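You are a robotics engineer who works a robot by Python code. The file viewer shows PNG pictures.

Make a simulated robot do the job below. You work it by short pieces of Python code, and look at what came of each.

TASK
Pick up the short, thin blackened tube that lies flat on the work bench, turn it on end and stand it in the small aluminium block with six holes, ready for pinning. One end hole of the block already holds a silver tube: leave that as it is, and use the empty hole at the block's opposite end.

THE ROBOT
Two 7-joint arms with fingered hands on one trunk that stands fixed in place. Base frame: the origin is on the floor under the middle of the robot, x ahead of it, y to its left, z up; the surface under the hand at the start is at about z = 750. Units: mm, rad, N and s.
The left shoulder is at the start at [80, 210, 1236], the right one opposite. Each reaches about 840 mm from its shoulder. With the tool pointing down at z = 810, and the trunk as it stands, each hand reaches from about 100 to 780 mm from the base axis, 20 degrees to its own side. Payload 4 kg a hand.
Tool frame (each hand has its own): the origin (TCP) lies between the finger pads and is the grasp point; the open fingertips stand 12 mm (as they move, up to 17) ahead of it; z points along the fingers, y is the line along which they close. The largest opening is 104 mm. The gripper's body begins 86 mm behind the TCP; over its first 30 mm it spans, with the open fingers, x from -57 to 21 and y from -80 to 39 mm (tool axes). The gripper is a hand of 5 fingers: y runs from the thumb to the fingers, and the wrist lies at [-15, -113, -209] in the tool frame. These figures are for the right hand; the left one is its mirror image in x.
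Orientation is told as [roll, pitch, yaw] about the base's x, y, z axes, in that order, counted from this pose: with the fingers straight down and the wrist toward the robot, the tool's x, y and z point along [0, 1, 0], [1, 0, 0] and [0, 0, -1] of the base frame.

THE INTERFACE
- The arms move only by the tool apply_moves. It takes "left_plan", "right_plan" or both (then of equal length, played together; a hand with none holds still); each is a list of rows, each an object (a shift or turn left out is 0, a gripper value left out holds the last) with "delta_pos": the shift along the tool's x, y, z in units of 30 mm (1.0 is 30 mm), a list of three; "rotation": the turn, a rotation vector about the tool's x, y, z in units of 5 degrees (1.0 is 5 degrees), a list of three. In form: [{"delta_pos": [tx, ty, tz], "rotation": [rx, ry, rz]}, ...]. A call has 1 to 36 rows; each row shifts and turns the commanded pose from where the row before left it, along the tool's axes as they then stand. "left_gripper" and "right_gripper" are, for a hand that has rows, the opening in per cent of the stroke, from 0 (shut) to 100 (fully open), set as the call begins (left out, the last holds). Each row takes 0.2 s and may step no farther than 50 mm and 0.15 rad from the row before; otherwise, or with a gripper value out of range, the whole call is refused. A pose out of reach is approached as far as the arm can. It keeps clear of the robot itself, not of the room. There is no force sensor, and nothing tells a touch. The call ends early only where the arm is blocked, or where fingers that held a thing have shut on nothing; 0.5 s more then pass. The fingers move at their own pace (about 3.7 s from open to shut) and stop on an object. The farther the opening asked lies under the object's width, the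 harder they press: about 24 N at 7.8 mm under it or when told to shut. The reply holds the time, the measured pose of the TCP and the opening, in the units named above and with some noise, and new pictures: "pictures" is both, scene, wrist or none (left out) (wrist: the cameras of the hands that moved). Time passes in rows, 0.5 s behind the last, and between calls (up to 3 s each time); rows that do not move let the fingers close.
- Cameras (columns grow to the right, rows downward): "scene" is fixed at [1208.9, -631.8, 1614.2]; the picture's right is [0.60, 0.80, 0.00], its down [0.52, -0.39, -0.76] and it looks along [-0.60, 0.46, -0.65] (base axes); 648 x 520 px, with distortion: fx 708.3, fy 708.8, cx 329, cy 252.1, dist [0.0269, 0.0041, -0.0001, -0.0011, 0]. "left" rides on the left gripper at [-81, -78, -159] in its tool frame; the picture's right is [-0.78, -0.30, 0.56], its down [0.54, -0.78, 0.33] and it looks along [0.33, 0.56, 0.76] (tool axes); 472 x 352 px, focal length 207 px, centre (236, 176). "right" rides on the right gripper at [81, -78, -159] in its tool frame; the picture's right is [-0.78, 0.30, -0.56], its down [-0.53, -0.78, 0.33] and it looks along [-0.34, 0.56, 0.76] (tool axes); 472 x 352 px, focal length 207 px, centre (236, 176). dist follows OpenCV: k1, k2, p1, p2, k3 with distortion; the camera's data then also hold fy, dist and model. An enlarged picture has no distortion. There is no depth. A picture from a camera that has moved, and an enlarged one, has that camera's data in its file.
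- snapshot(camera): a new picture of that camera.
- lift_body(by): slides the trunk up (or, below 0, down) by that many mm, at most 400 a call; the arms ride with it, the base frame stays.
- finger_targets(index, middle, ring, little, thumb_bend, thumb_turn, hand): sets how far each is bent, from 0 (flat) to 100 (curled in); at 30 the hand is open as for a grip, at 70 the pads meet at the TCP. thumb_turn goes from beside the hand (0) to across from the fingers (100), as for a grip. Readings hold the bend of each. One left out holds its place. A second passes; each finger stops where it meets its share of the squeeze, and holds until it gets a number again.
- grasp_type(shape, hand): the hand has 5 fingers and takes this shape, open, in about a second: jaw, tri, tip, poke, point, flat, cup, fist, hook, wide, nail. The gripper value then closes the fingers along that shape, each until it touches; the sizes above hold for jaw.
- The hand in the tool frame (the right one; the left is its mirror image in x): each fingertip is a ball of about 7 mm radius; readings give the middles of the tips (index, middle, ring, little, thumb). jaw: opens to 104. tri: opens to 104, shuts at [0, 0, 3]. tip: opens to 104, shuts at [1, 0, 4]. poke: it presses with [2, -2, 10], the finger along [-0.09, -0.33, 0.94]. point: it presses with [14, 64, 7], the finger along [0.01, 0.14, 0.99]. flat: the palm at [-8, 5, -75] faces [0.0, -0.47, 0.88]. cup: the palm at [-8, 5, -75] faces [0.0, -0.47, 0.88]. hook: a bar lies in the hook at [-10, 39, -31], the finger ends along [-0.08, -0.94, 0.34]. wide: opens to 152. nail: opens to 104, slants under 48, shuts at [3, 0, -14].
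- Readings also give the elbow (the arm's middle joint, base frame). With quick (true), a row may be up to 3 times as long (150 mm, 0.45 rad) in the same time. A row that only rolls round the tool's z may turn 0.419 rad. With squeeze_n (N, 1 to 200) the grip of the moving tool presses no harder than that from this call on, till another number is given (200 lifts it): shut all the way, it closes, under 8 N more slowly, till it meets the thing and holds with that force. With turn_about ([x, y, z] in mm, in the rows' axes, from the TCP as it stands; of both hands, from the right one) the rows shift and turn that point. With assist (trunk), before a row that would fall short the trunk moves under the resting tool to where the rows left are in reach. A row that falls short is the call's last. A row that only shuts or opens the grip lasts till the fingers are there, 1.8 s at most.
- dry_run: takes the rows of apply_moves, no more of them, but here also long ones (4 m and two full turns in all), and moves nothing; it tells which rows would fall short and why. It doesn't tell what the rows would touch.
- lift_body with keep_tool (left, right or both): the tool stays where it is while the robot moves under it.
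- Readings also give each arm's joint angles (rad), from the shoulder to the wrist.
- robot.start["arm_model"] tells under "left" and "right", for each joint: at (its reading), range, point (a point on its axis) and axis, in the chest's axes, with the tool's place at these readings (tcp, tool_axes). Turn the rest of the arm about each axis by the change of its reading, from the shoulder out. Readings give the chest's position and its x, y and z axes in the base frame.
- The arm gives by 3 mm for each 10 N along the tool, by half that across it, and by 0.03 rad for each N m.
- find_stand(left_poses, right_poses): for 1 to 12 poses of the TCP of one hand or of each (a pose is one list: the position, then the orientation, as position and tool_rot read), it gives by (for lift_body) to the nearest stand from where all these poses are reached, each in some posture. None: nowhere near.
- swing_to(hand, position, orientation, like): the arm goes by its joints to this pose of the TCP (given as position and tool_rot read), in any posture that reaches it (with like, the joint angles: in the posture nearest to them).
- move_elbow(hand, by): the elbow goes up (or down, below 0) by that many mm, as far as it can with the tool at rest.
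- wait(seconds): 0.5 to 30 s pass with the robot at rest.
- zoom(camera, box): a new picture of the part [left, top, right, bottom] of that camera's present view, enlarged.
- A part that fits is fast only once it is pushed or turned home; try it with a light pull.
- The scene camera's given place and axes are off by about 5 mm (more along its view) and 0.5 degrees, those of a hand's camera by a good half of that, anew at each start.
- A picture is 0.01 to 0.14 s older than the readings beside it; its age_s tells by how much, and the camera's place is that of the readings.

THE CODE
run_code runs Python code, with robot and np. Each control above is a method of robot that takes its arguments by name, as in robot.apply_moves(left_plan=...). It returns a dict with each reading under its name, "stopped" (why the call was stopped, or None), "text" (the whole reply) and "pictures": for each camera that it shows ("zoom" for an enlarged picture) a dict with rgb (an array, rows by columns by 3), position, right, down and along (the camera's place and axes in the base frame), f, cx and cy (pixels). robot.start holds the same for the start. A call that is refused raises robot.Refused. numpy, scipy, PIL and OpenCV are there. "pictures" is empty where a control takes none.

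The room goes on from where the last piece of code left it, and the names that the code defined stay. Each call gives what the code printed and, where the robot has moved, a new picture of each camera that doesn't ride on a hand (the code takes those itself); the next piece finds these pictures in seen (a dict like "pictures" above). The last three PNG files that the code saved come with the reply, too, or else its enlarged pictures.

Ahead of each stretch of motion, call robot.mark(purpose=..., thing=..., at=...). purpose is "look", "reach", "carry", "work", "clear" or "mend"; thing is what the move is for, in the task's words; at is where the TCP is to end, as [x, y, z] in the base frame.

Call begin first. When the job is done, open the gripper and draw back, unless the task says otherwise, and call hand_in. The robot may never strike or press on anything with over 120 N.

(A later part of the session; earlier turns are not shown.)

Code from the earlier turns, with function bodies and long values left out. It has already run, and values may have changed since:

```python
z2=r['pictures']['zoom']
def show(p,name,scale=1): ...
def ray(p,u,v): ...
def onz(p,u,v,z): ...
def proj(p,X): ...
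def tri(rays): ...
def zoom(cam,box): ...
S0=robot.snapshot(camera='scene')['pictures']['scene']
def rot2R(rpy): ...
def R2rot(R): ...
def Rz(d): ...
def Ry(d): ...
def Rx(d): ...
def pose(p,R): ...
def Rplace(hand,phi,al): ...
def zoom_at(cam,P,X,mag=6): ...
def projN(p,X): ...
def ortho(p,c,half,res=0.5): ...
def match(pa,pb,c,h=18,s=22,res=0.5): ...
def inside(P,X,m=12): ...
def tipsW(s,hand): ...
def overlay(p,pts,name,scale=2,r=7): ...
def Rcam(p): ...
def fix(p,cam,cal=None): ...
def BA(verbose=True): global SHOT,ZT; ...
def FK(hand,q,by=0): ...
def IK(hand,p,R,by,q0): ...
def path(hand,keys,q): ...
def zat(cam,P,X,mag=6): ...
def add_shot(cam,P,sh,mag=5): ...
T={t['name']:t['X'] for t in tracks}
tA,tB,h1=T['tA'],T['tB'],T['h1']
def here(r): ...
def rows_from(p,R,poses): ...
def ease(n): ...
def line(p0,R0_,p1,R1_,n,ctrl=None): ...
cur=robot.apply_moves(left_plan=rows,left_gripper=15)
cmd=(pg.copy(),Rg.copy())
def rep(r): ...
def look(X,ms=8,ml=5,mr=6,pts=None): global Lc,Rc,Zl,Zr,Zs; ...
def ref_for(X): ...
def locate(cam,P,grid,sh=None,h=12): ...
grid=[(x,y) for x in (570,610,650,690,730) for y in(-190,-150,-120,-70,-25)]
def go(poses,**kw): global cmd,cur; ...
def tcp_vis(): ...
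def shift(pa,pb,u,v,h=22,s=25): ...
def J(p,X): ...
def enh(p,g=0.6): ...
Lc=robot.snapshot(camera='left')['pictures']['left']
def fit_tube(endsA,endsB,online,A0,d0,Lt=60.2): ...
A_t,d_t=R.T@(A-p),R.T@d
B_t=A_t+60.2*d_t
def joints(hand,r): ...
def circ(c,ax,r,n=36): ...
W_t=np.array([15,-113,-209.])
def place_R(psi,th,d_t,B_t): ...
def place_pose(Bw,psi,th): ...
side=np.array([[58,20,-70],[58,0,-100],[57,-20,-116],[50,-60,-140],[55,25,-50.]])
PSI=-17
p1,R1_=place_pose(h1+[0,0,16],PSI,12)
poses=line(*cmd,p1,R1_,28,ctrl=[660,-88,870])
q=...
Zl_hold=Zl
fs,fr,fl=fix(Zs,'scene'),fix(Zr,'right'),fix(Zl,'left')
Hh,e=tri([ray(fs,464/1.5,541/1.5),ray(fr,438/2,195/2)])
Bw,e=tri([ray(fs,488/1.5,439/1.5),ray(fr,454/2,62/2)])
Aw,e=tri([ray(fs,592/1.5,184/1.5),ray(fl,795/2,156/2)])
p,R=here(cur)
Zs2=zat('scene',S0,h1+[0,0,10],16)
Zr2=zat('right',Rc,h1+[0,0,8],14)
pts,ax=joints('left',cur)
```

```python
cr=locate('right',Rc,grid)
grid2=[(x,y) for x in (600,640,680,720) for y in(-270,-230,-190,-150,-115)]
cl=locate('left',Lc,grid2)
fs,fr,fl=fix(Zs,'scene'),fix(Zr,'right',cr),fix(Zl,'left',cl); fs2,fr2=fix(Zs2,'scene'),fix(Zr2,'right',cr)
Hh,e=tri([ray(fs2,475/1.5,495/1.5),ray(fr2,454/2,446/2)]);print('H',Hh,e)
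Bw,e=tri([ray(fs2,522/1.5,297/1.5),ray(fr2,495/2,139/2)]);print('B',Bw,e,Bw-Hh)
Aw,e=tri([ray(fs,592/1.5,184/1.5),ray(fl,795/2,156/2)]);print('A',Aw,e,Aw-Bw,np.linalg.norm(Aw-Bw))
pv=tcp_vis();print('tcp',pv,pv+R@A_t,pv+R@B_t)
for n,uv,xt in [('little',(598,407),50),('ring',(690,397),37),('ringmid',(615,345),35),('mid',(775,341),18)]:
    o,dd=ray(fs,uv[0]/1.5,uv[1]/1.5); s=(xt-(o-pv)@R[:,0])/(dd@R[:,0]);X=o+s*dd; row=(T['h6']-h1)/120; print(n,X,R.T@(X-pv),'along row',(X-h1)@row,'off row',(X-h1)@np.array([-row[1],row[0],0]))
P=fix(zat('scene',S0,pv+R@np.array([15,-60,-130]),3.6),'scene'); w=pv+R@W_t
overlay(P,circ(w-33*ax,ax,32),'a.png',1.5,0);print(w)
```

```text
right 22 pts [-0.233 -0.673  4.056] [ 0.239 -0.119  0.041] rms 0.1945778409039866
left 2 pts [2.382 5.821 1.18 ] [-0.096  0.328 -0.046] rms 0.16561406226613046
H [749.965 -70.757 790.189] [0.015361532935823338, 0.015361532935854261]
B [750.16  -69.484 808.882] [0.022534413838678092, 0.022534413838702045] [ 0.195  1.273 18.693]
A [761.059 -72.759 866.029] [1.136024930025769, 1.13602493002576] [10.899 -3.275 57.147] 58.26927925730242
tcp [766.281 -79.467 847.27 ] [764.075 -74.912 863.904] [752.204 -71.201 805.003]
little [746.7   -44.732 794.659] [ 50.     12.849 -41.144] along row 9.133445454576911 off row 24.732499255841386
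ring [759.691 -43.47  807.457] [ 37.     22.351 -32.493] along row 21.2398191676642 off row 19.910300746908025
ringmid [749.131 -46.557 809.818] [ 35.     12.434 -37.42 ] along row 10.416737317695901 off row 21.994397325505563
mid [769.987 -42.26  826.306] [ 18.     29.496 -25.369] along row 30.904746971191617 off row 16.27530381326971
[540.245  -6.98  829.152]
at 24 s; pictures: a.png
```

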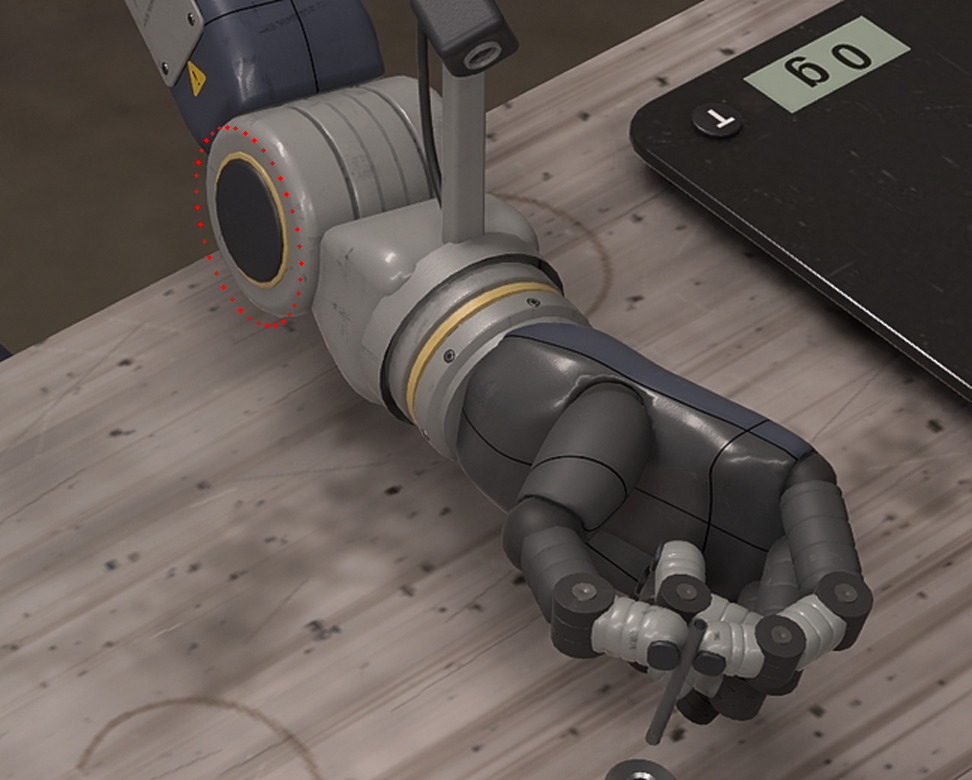

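```python
Bc=h1+[0,0,16]-(Bw-Hh)   # commanded B that puts the real end on the hole's mouth
go(line(*cmd,*place_pose(Bc+[0,0,2.5],PSI,11),5))
Rc=robot.snapshot(camera='right')['pictures']['right']
def two():
    global Zs2,Zr2
    Zs2=zat('scene',S0,h1+[0,0,10],16);Zr2=zat('right',Rc,h1+[0,0,8],14)
    show(enh(Zs2),'a.png',1.5);show(enh(Zr2),'b.png',2)
two()
```

```text
None {'time': 25.0, 'left_position': [763.0, -78.7, 829.5], 'left_tool_rot': [-1.632, 0.055, 0.756], 'left_finger_gap': 0.0, 'left_shape': 'nail', 'left_bend': [76.0, 100.0, 100.0, 100.0, 50.0, 100.0], 'left_fingertips': [[-3.3, 5.6, -14.0], [8.2, -3.2, -57.6], [26.4, -5.1, -64.0], [37.2, -6.3, -69.1], [-3.7, -8.8, -14.2]], 'left_joint angles': [-0.639, 0.988, 1.319, 0.347, 2.213, -0.49, -1.667], 'left_elbow': [267.5, 46.3, 937.8], "left joints allow a turn about the tool's z of": [0.175, -0.349], 'chest position': [3.7, -1.3, 1106.8]}
cmd [763.1   -80.178 832.572] err [-0.1    1.478 -3.072] [0.064 0.092 0.062]
at 25 s; pictures: scene, a.png, b.png
```

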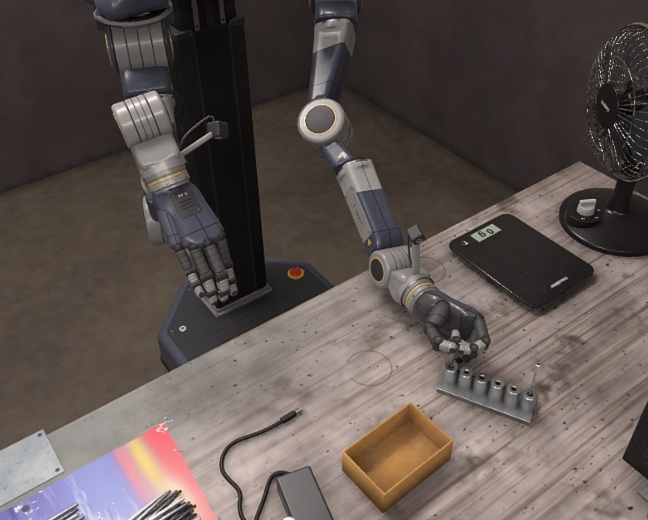

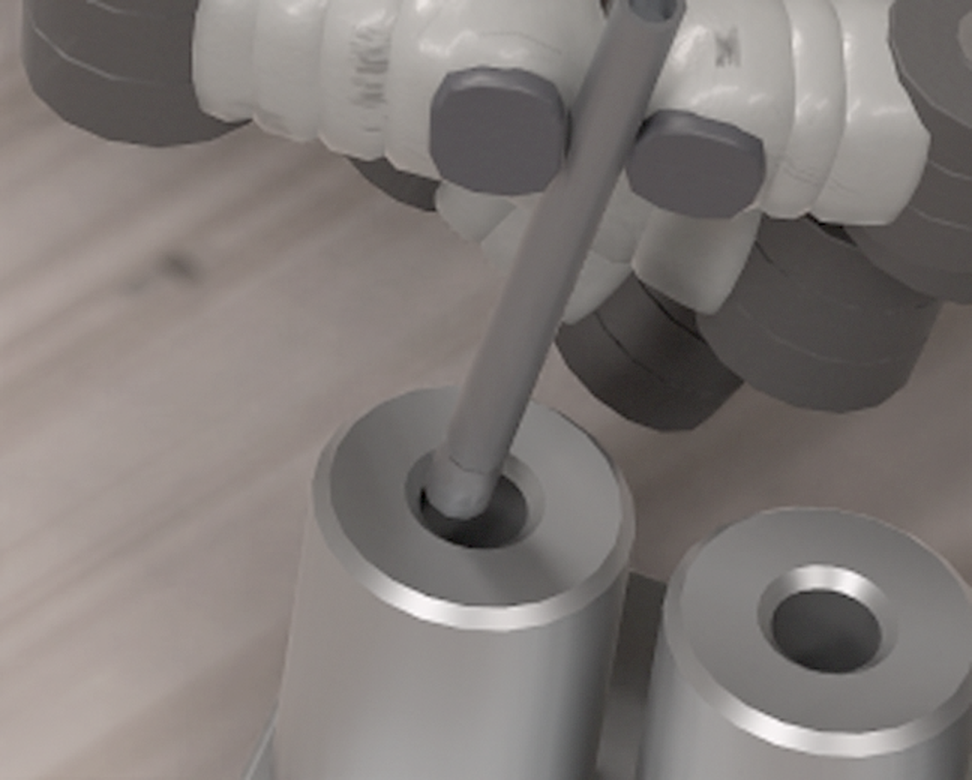

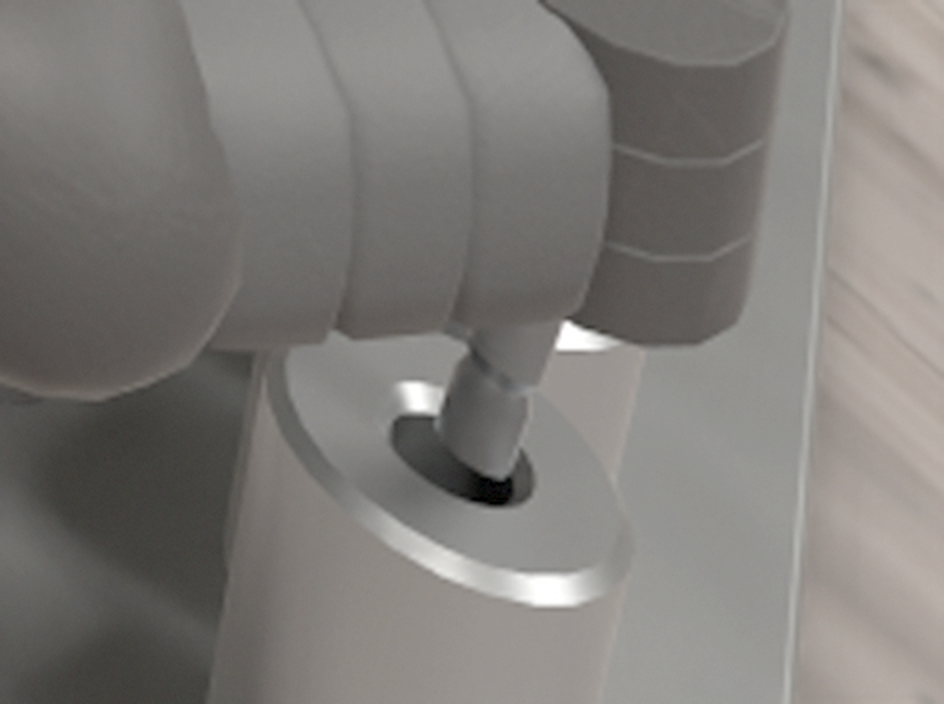

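```python
def offs(s,r,hr):
    H,_=tri([ray(fs2,475/1.5,495/1.5),ray(fr2,hr[0]/2,hr[1]/2)]);B,e=tri([ray(fs2,s[0]/1.5,s[1]/1.5),ray(fr2,r[0]/2,r[1]/2)]);print(B-H,e);return B-H
o1=offs((456,491),(477,447),(455,444))
```

```text
[-0.364 -1.48   1.137] [0.089398417660182, 0.08939841766007767]
at 25 s; pictures: none, as the robot has not moved
```

```python
go([(cmd[0]+[0.3,1.5,-0.3],cmd[1]),(cmd[0]+[0.3,1.5,-2.3],cmd[1])])
two()
```

```text
None {'time': 25.9, 'left_position': [763.9, -77.3, 829.2], 'left_tool_rot': [-1.631, 0.057, 0.755], 'left_finger_gap': 0.0, 'left_shape': 'nail', 'left_bend': [76.0, 100.0, 100.0, 100.0, 50.0, 100.0], 'left_fingertips': [[-3.3, 5.6, -14.0], [8.2, -3.2, -57.6], [26.4, -5.1, -64.0], [37.2, -6.3, -69.1], [-3.7, -8.8, -14.2]], 'left_joint angles': [-0.63, 0.986, 1.318, 0.339, 2.211, -0.494, -1.667], 'left_elbow': [268.0, 47.0, 938.6], "left joints allow a turn about the tool's z of": [0.175, -0.349], 'chest position': [3.7, -1.2, 1106.8]}
cmd [763.4   -78.678 830.272] err [ 0.5    1.378 -1.072] [0.027 0.214 0.002]
at 26 s; pictures: scene, a.png, b.png
```

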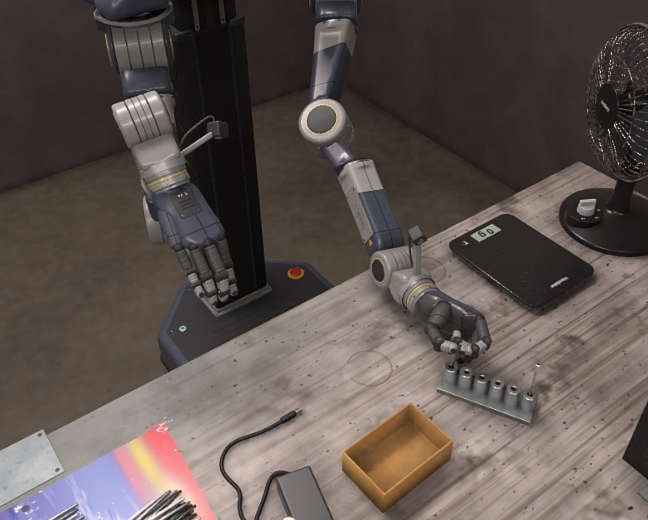

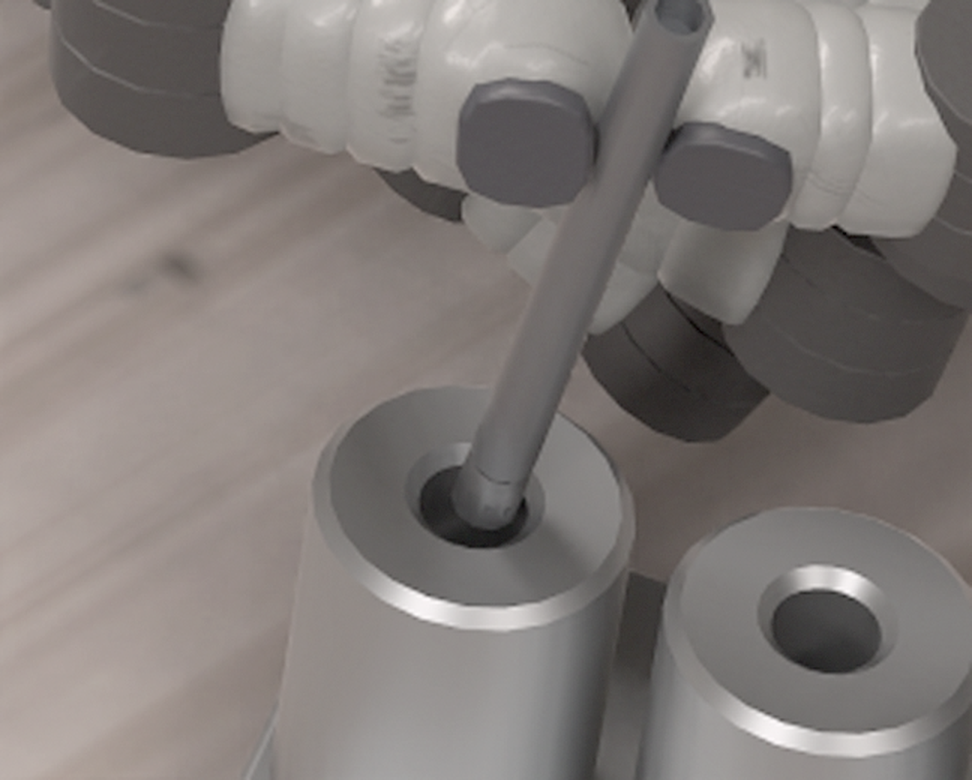

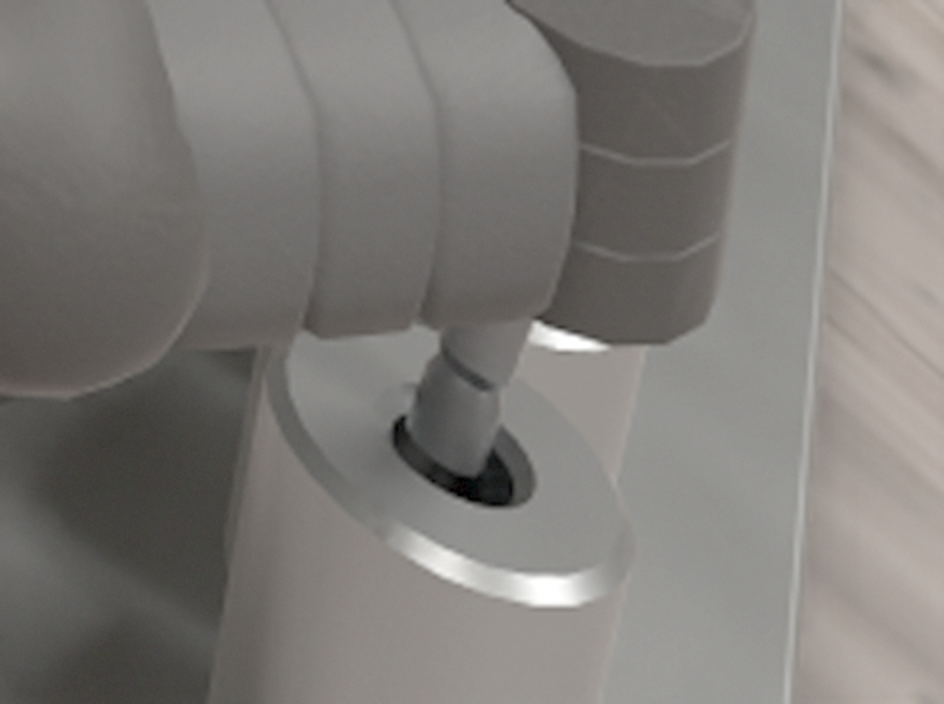

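```python
o2=offs((484,503),(449,446),(457,444))
Zs_a,Zr_a=Zs2,Zr2
dv=np.array([-0.5,0.15,-7])-o2
go([(cmd[0]+dv*s,cmd[1]) for s in (0.33,0.66,1)])
two()
def hand_off():
    a=shift(Zs_a,Zs2,350,95,h=35,s=58) ; print(a)
    return a
print(J(fs2,h1+[8,-2,42])@dv, hand_off(), J(fr2,h1+[-15,-25,35])@dv)
```

```text
[ 0.386  0.582 -0.809] [0.053131319492025486, 0.0531313194921124]
None {'time': 27.5, 'left_position': [763.1, -78.0, 825.1], 'left_tool_rot': [-1.632, 0.054, 0.759], 'left_finger_gap': 0.0, 'left_shape': 'nail', 'left_bend': [76.0, 100.0, 100.0, 100.0, 50.0, 100.0], 'left_fingertips': [[-3.3, 5.6, -14.0], [8.2, -3.2, -57.6], [26.4, -5.1, -64.0], [37.2, -6.3, -69.1], [-3.7, -8.8, -14.2]], 'left_joint angles': [-0.616, 0.984, 1.328, 0.309, 2.215, -0.515, -1.688], 'left_elbow': [269.5, 49.8, 936.2], "left joints allow a turn about the tool's z of": [0.175, -0.349], 'chest position': [3.7, -1.2, 1106.8]}
cmd [762.514 -79.11  824.081] err [0.586 1.11  1.019] [0.103 0.05  0.234]
(0.99, array([-20.105,  32.118], dtype=float32))
[-16.998  40.227] (0.99, array([-20.105,  32.118], dtype=float32)) [-13.384  56.356]
at 27 s; pictures: scene, a.png, b.png
```

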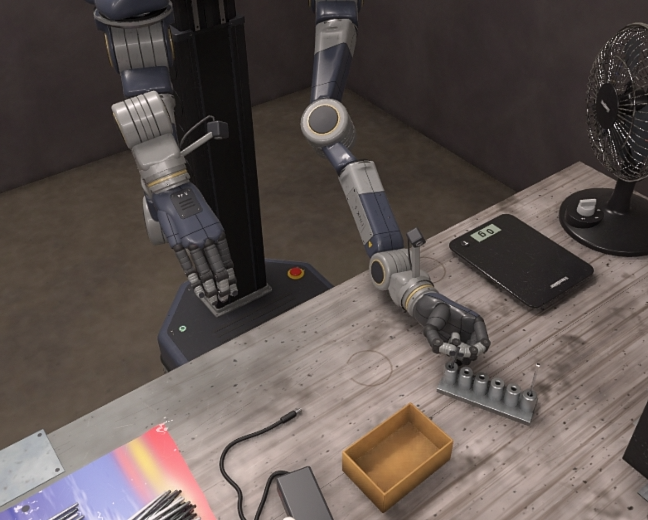

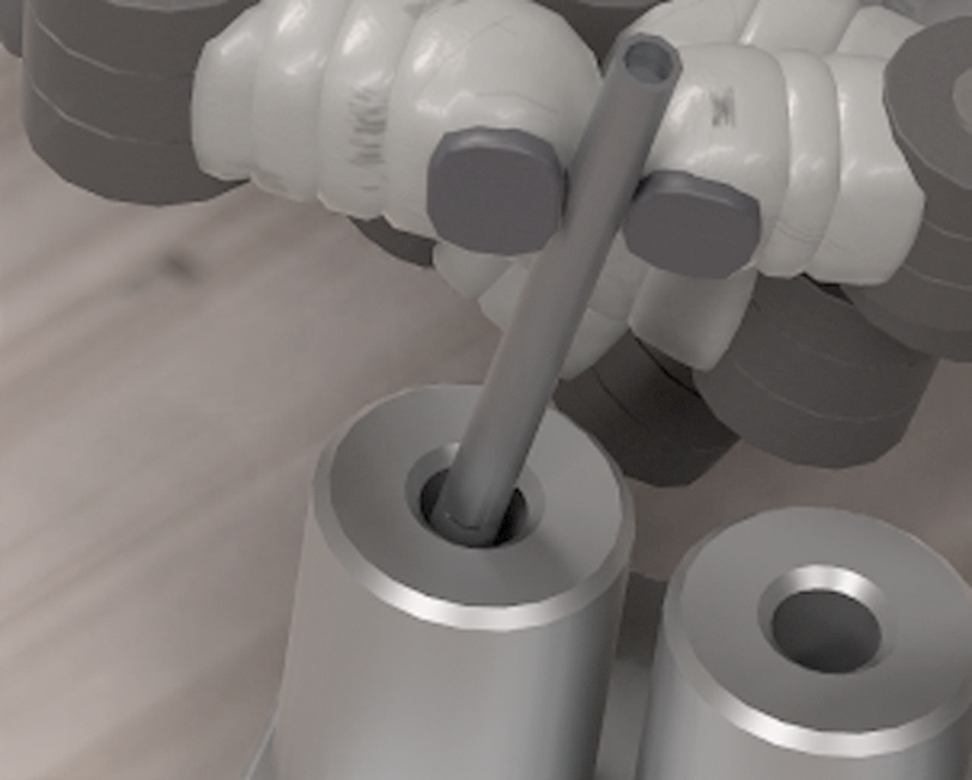

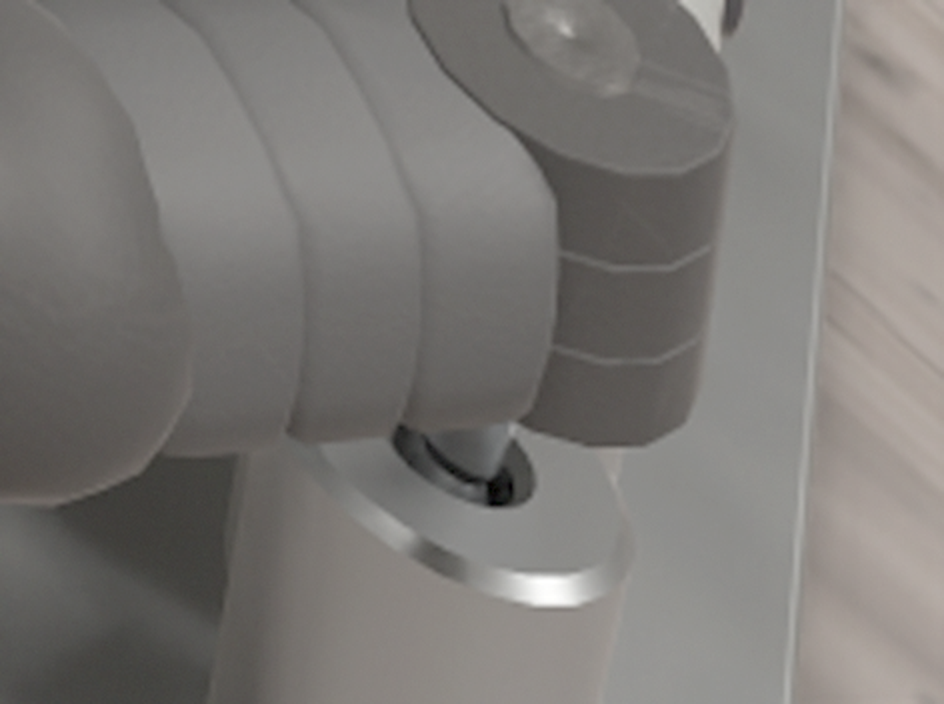

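```python
Jm=np.vstack([J(fs2,h1+[8,-2,42]),J(fr2,h1+[-15,-25,35])])
mv=np.linalg.lstsq(Jm,np.array([-20.1,32.1,-9.5,52]),rcond=None)[0];o3=o2+mv;print(mv,o3)
Zs_a,Zr_a=Zs2,Zr2
dv=np.array([-0.9,0.28,-12.3])-o3
go([(cmd[0]+dv*s,cmd[1]) for s in (0.35,0.7,1)])
two()
print(Jm@dv, shift(Zs_a,Zs2,330,128,h=35,s=58), shift(Zr_a,Zr2,300,110,h=30,s=70))
```

```text
[-1.187 -0.784 -5.168] [-0.801 -0.202 -5.977]
None {'time': 28.5, 'left_position': [763.1, -78.4, 816.7], 'left_tool_rot': [-1.632, 0.056, 0.759], 'left_finger_gap': 0.0, 'left_shape': 'nail', 'left_bend': [76.0, 100.0, 100.0, 100.0, 50.0, 100.0], 'left_fingertips': [[-3.3, 5.6, -14.0], [8.2, -3.2, -57.6], [26.4, -5.1, -64.0], [37.2, -6.3, -69.1], [-3.7, -8.8, -14.2]], 'left_joint angles': [-0.583, 0.986, 1.339, 0.251, 2.218, -0.543, -1.721], 'left_elbow': [278.1, 58.5, 935.5], "left joints allow a turn about the tool's z of": [0.0, -0.349], 'chest position': [3.7, -1.2, 1106.8]}
cmd [762.416 -78.628 817.758] err [ 0.684  0.228 -1.058] [0.024 0.134 0.234]
[ -4.368  41.824 -17.337  48.848] (0.99, array([ 0.083, 44.788], dtype=float32)) (0.97, array([-12.463,  48.432], dtype=float32))
at 29 s; pictures: scene, a.png, b.png
```

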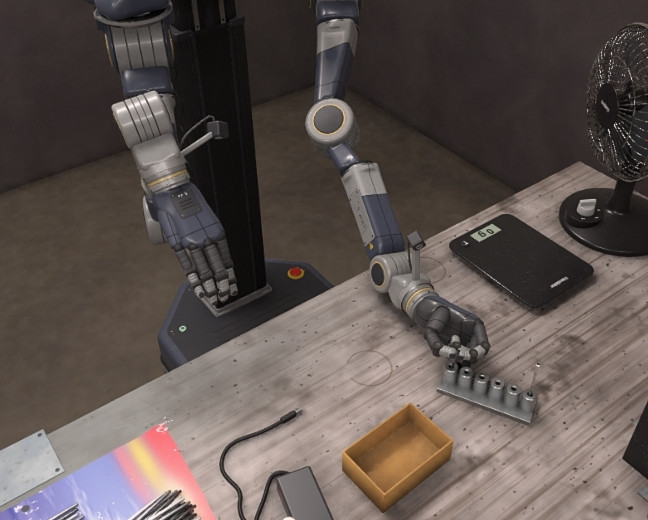

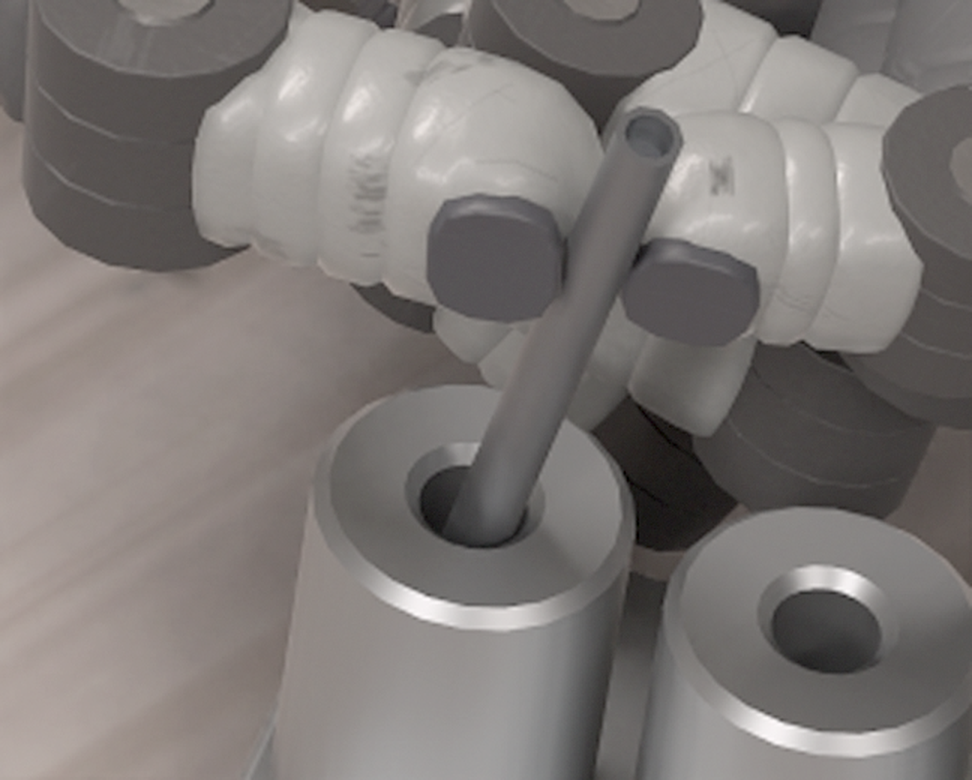

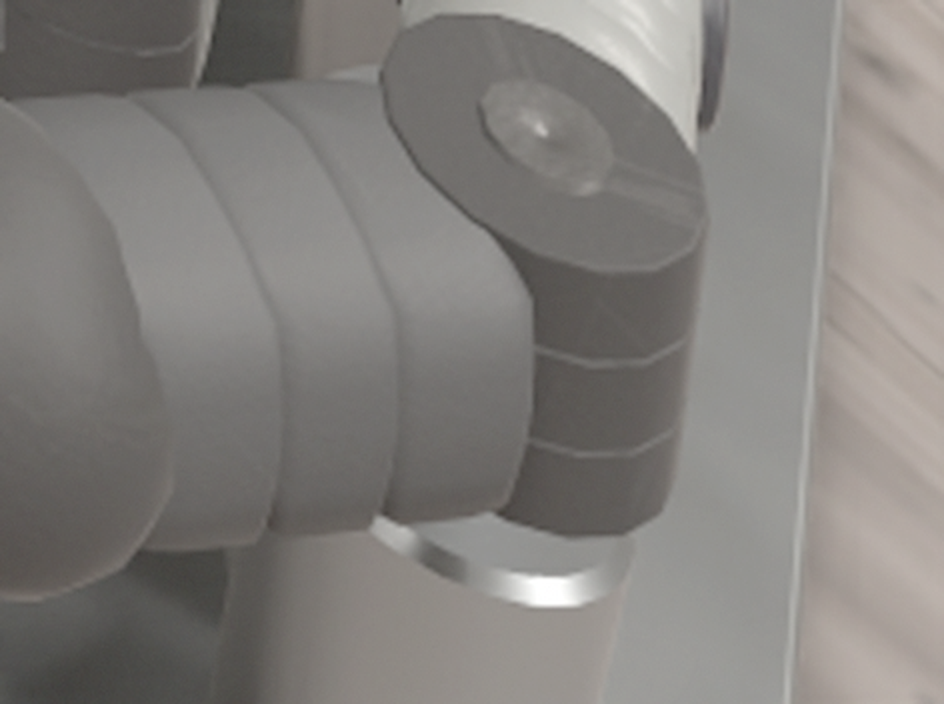

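```python
robot.mark(purpose='clear',thing='blackened tube',at=[650.0,10.0,920.0])
go([cmd],left_gripper=18)
two()
show(enh(zat('scene',S0,h1+[20,10,10],6)),'c.png',1.5)
```

```text
None {'time': 30.0, 'left_position': [763.2, -78.5, 816.7], 'left_tool_rot': [-1.632, 0.055, 0.756], 'left_finger_gap': 18.8, 'left_shape': 'nail', 'left_bend': [72.0, 93.0, 97.0, 97.0, 50.0, 100.0], 'left_fingertips': [[-3.5, 17.8, -13.8], [9.3, -3.4, -47.9], [24.4, -6.7, -57.5], [36.7, -7.8, -62.7], [-2.9, -18.3, -14.3]], 'left_joint angles': [-0.583, 0.986, 1.339, 0.251, 2.218, -0.543, -1.721], 'left_elbow': [278.1, 58.5, 935.5], "left joints allow a turn about the tool's z of": [0.0, -0.349], 'chest position': [3.8, -1.2, 1106.8]}
cmd [762.416 -78.628 817.758] err [ 0.784  0.128 -1.058] [0.064 0.092 0.062]
at 30 s; pictures: scene, a.png, b.png, c.png
```

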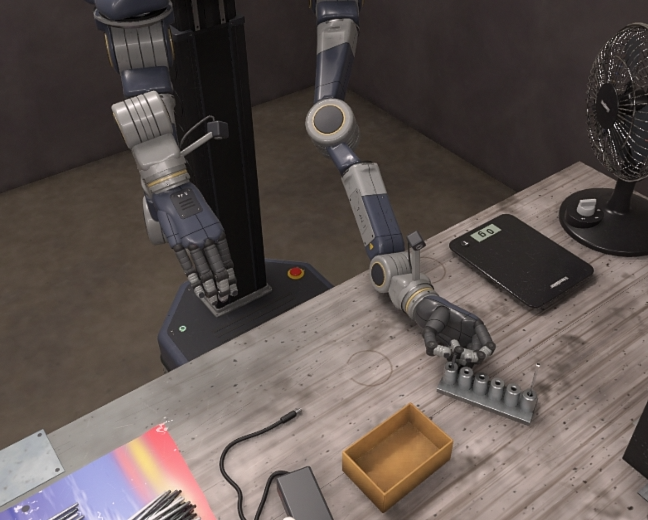

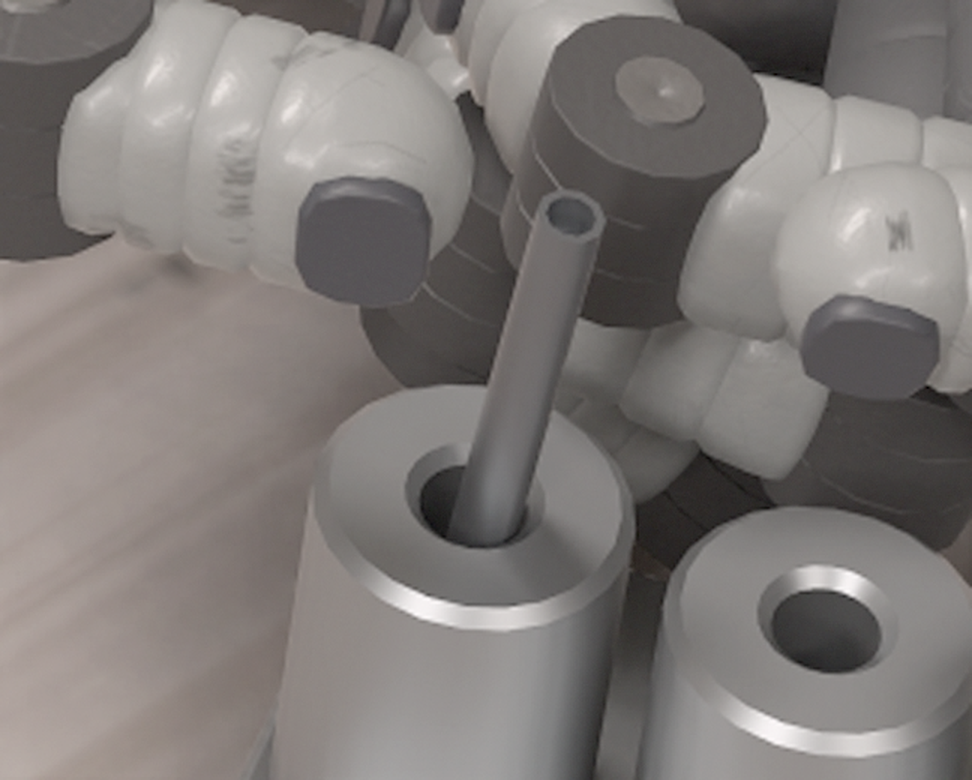

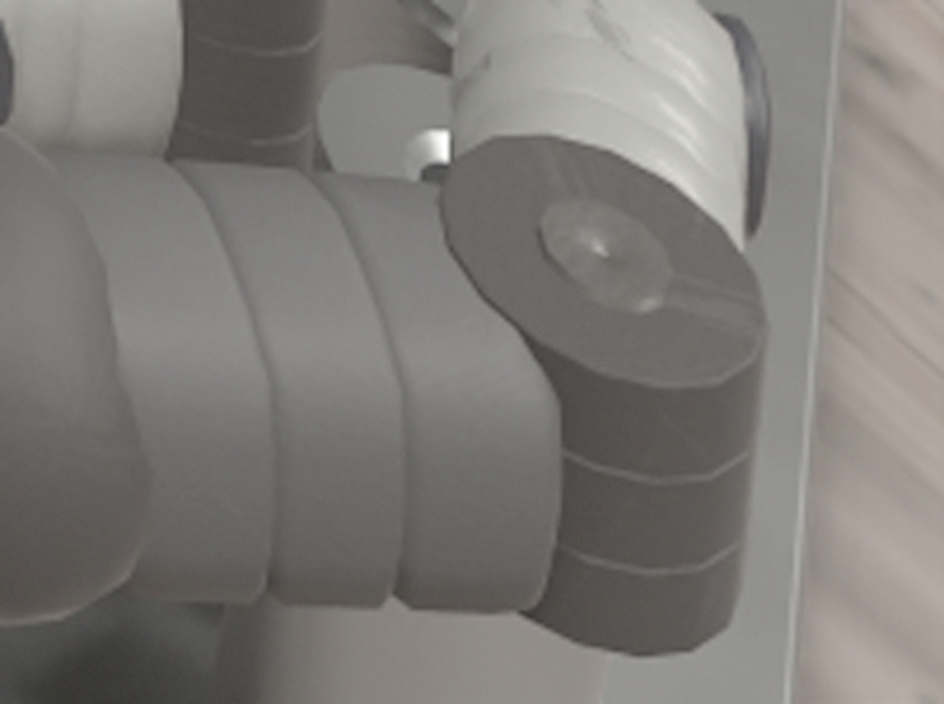

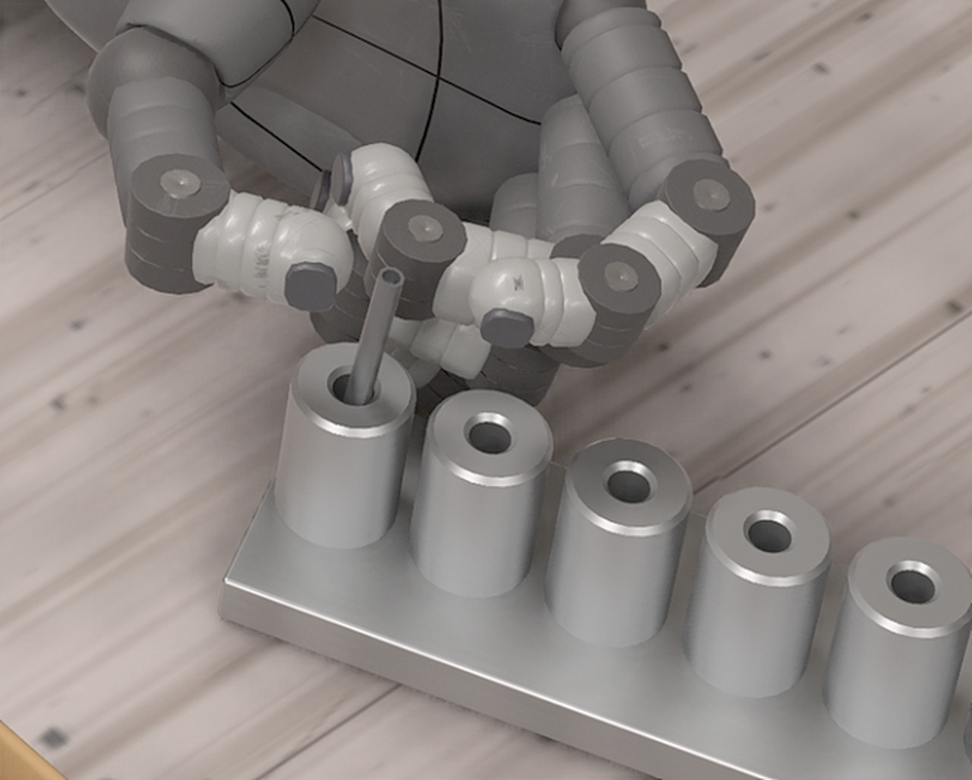

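```python
zh=cmd[1][:,2].copy();zh[2]=0;zh/=np.linalg.norm(zh)
p1=cmd[0]-120*zh+[0,0,95]
robot.mark(purpose='clear',thing='blackened tube',at=[float(a) for a in p1])
go(line(*cmd,p1,cmd[1],13,ctrl=cmd[0]-65*zh+[0,0,30]),left_gripper=100)
look(h1+[0,0,15],ms=10,ml=4,mr=6,pts=[])
show(zoom('scene',[434,345,546,435]),'a.png',1.5);overlay(fix(Zl,'left'),[],'b.png',2,0);overlay(fix(Zr,'right'),[],'c.png',2,0);
```

```text
None {'time': 33.6, 'left_position': [679.2, 10.6, 912.0], 'left_tool_rot': [-1.635, 0.047, 0.76], 'left_finger_gap': 102.2, 'left_shape': 'nail', 'left_bend': [31.0, 93.0, 95.0, 96.0, 30.0, 97.0], 'left_fingertips': [[0.1, 57.1, 3.6], [8.0, -4.3, -47.9], [25.1, -6.7, -54.9], [37.2, -8.2, -61.8], [-0.7, -59.1, 2.1]], 'left_joint angles': [-0.447, 0.408, 0.168, 1.326, 2.34, 0.178, -0.771], 'left_elbow': [171.0, 162.2, 823.5], "left joints allow a turn about the tool's z of": [0.0, -0.349], 'chest position': [3.3, -0.8, 1106.8]}
cmd [679.896   8.496 912.758] err [-0.696  2.104 -0.758] [ 0.254 -0.359  0.3  ]
at 34 s; pictures: scene, a.png, b.png, c.png
```

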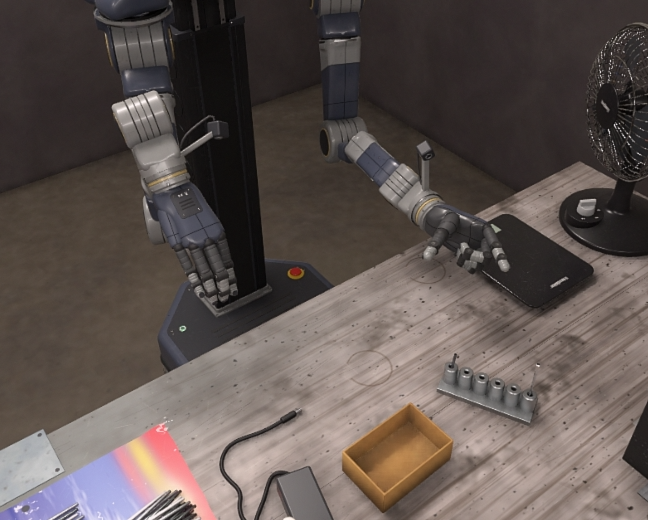

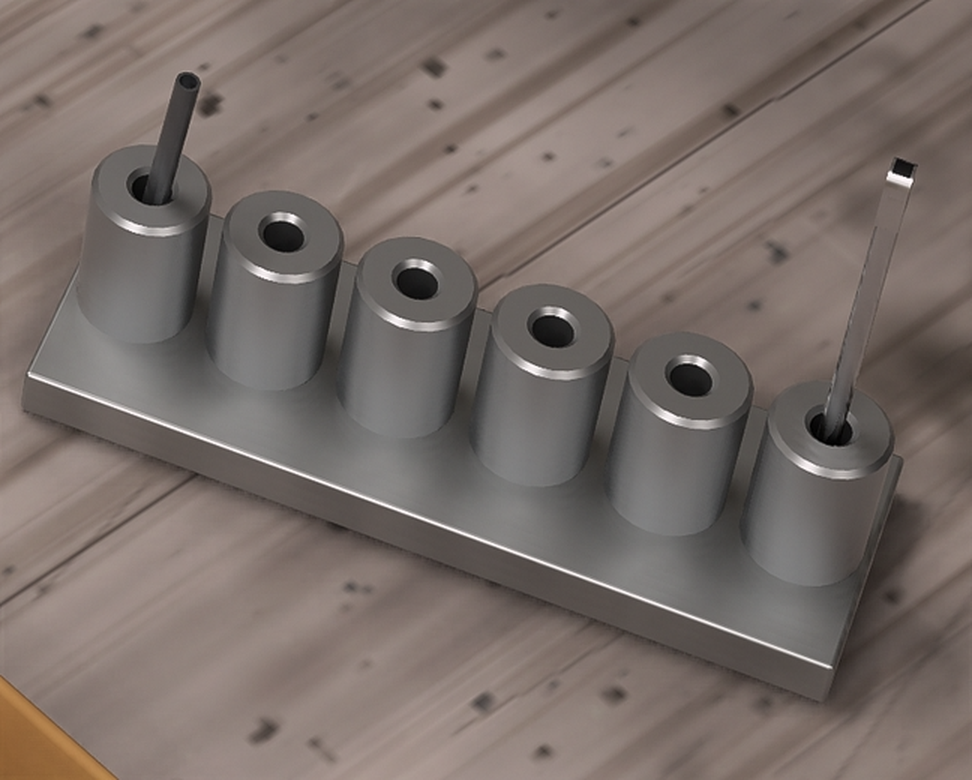

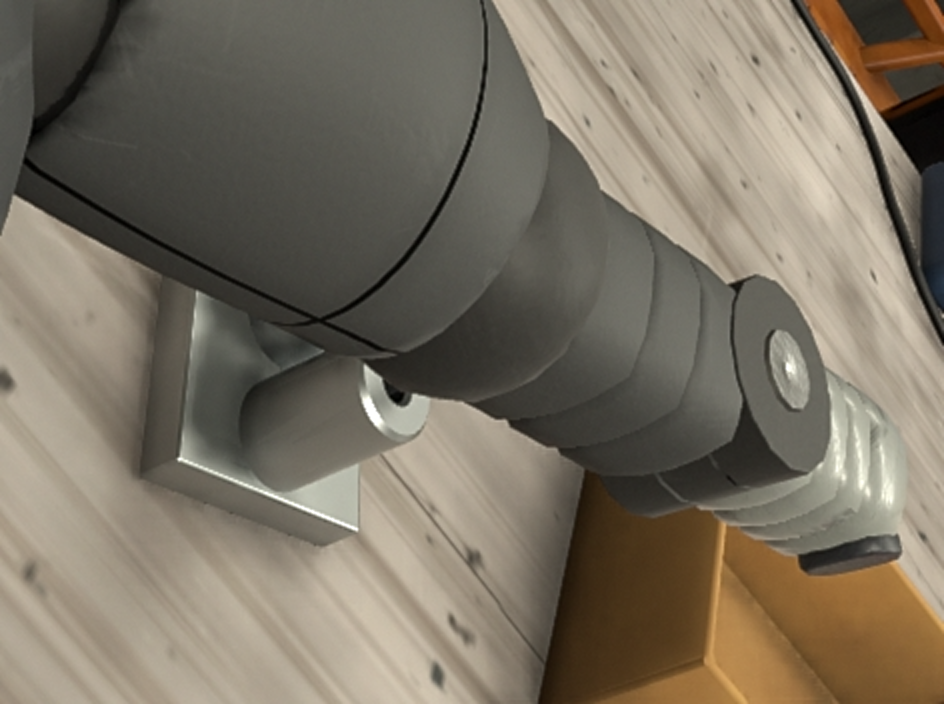

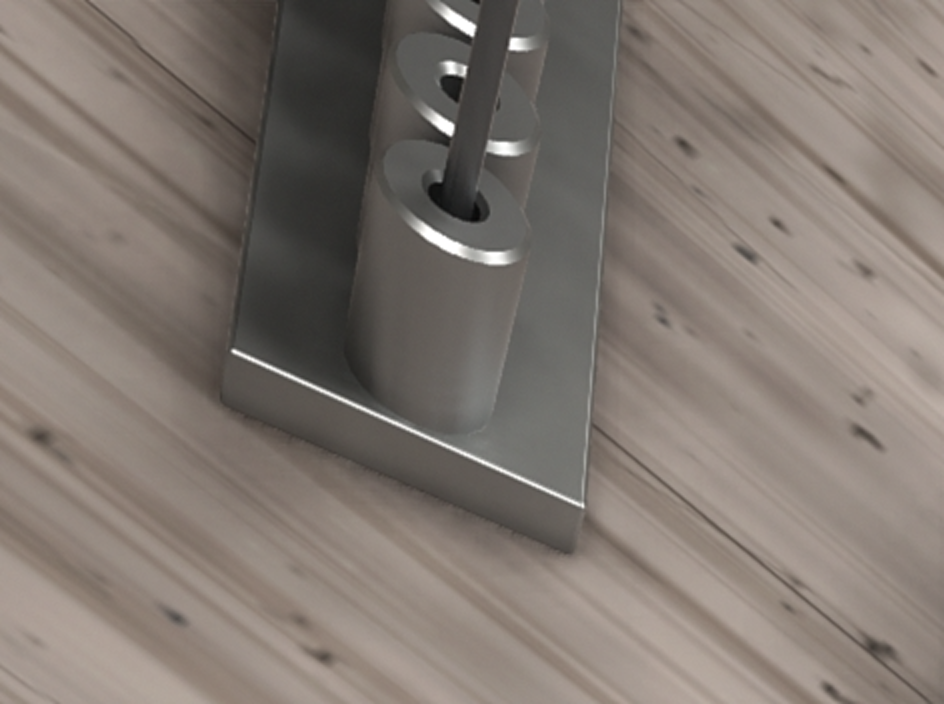

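```python
cr=locate('right',Rc,grid);fr=fix(Zr,'right',cr);fs=fix(z2,'scene')
A,d=fit_tube([ray(fs,188/1.5,81/1.5)],[],[ray(fs,158/1.5,190/1.5),ray(fr,461/2,190/2),ray(fr,499/2,10/2)],h1+[0,0,30],np.array([0,0,-1.]))
print(A,A+60.2*d,'lean',np.degrees(np.arccos(-d[2])))
S1=robot.snapshot(camera='scene')['pictures']['scene']
show(np.hstack([S0['rgb'],S1['rgb']]),'a.png')
```

```text
right 22 pts [-0.328 -0.588  4.147] [ 0.251 -0.112  0.046] rms 0.19207769585238038
res [ 0.  0.  0. -0.  0.  0.  0.]
[753.384 -69.973 820.118] [749.195 -71.517 760.084] lean 4.253132432111259
at 34 s; pictures: a.png
```

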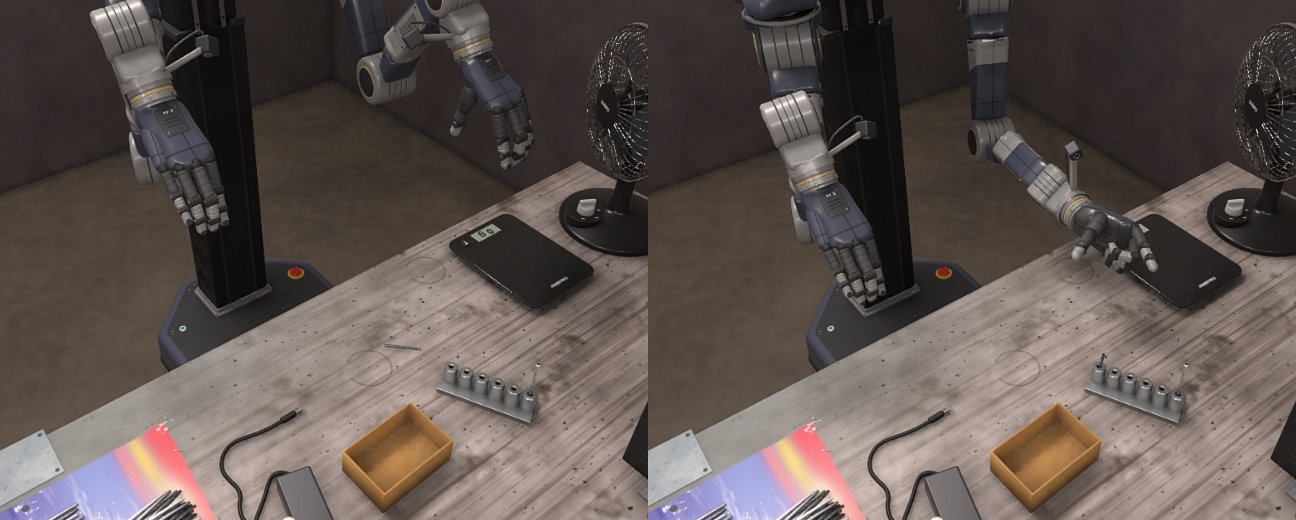

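Request:
hand_in()

```text
Handed in.
```

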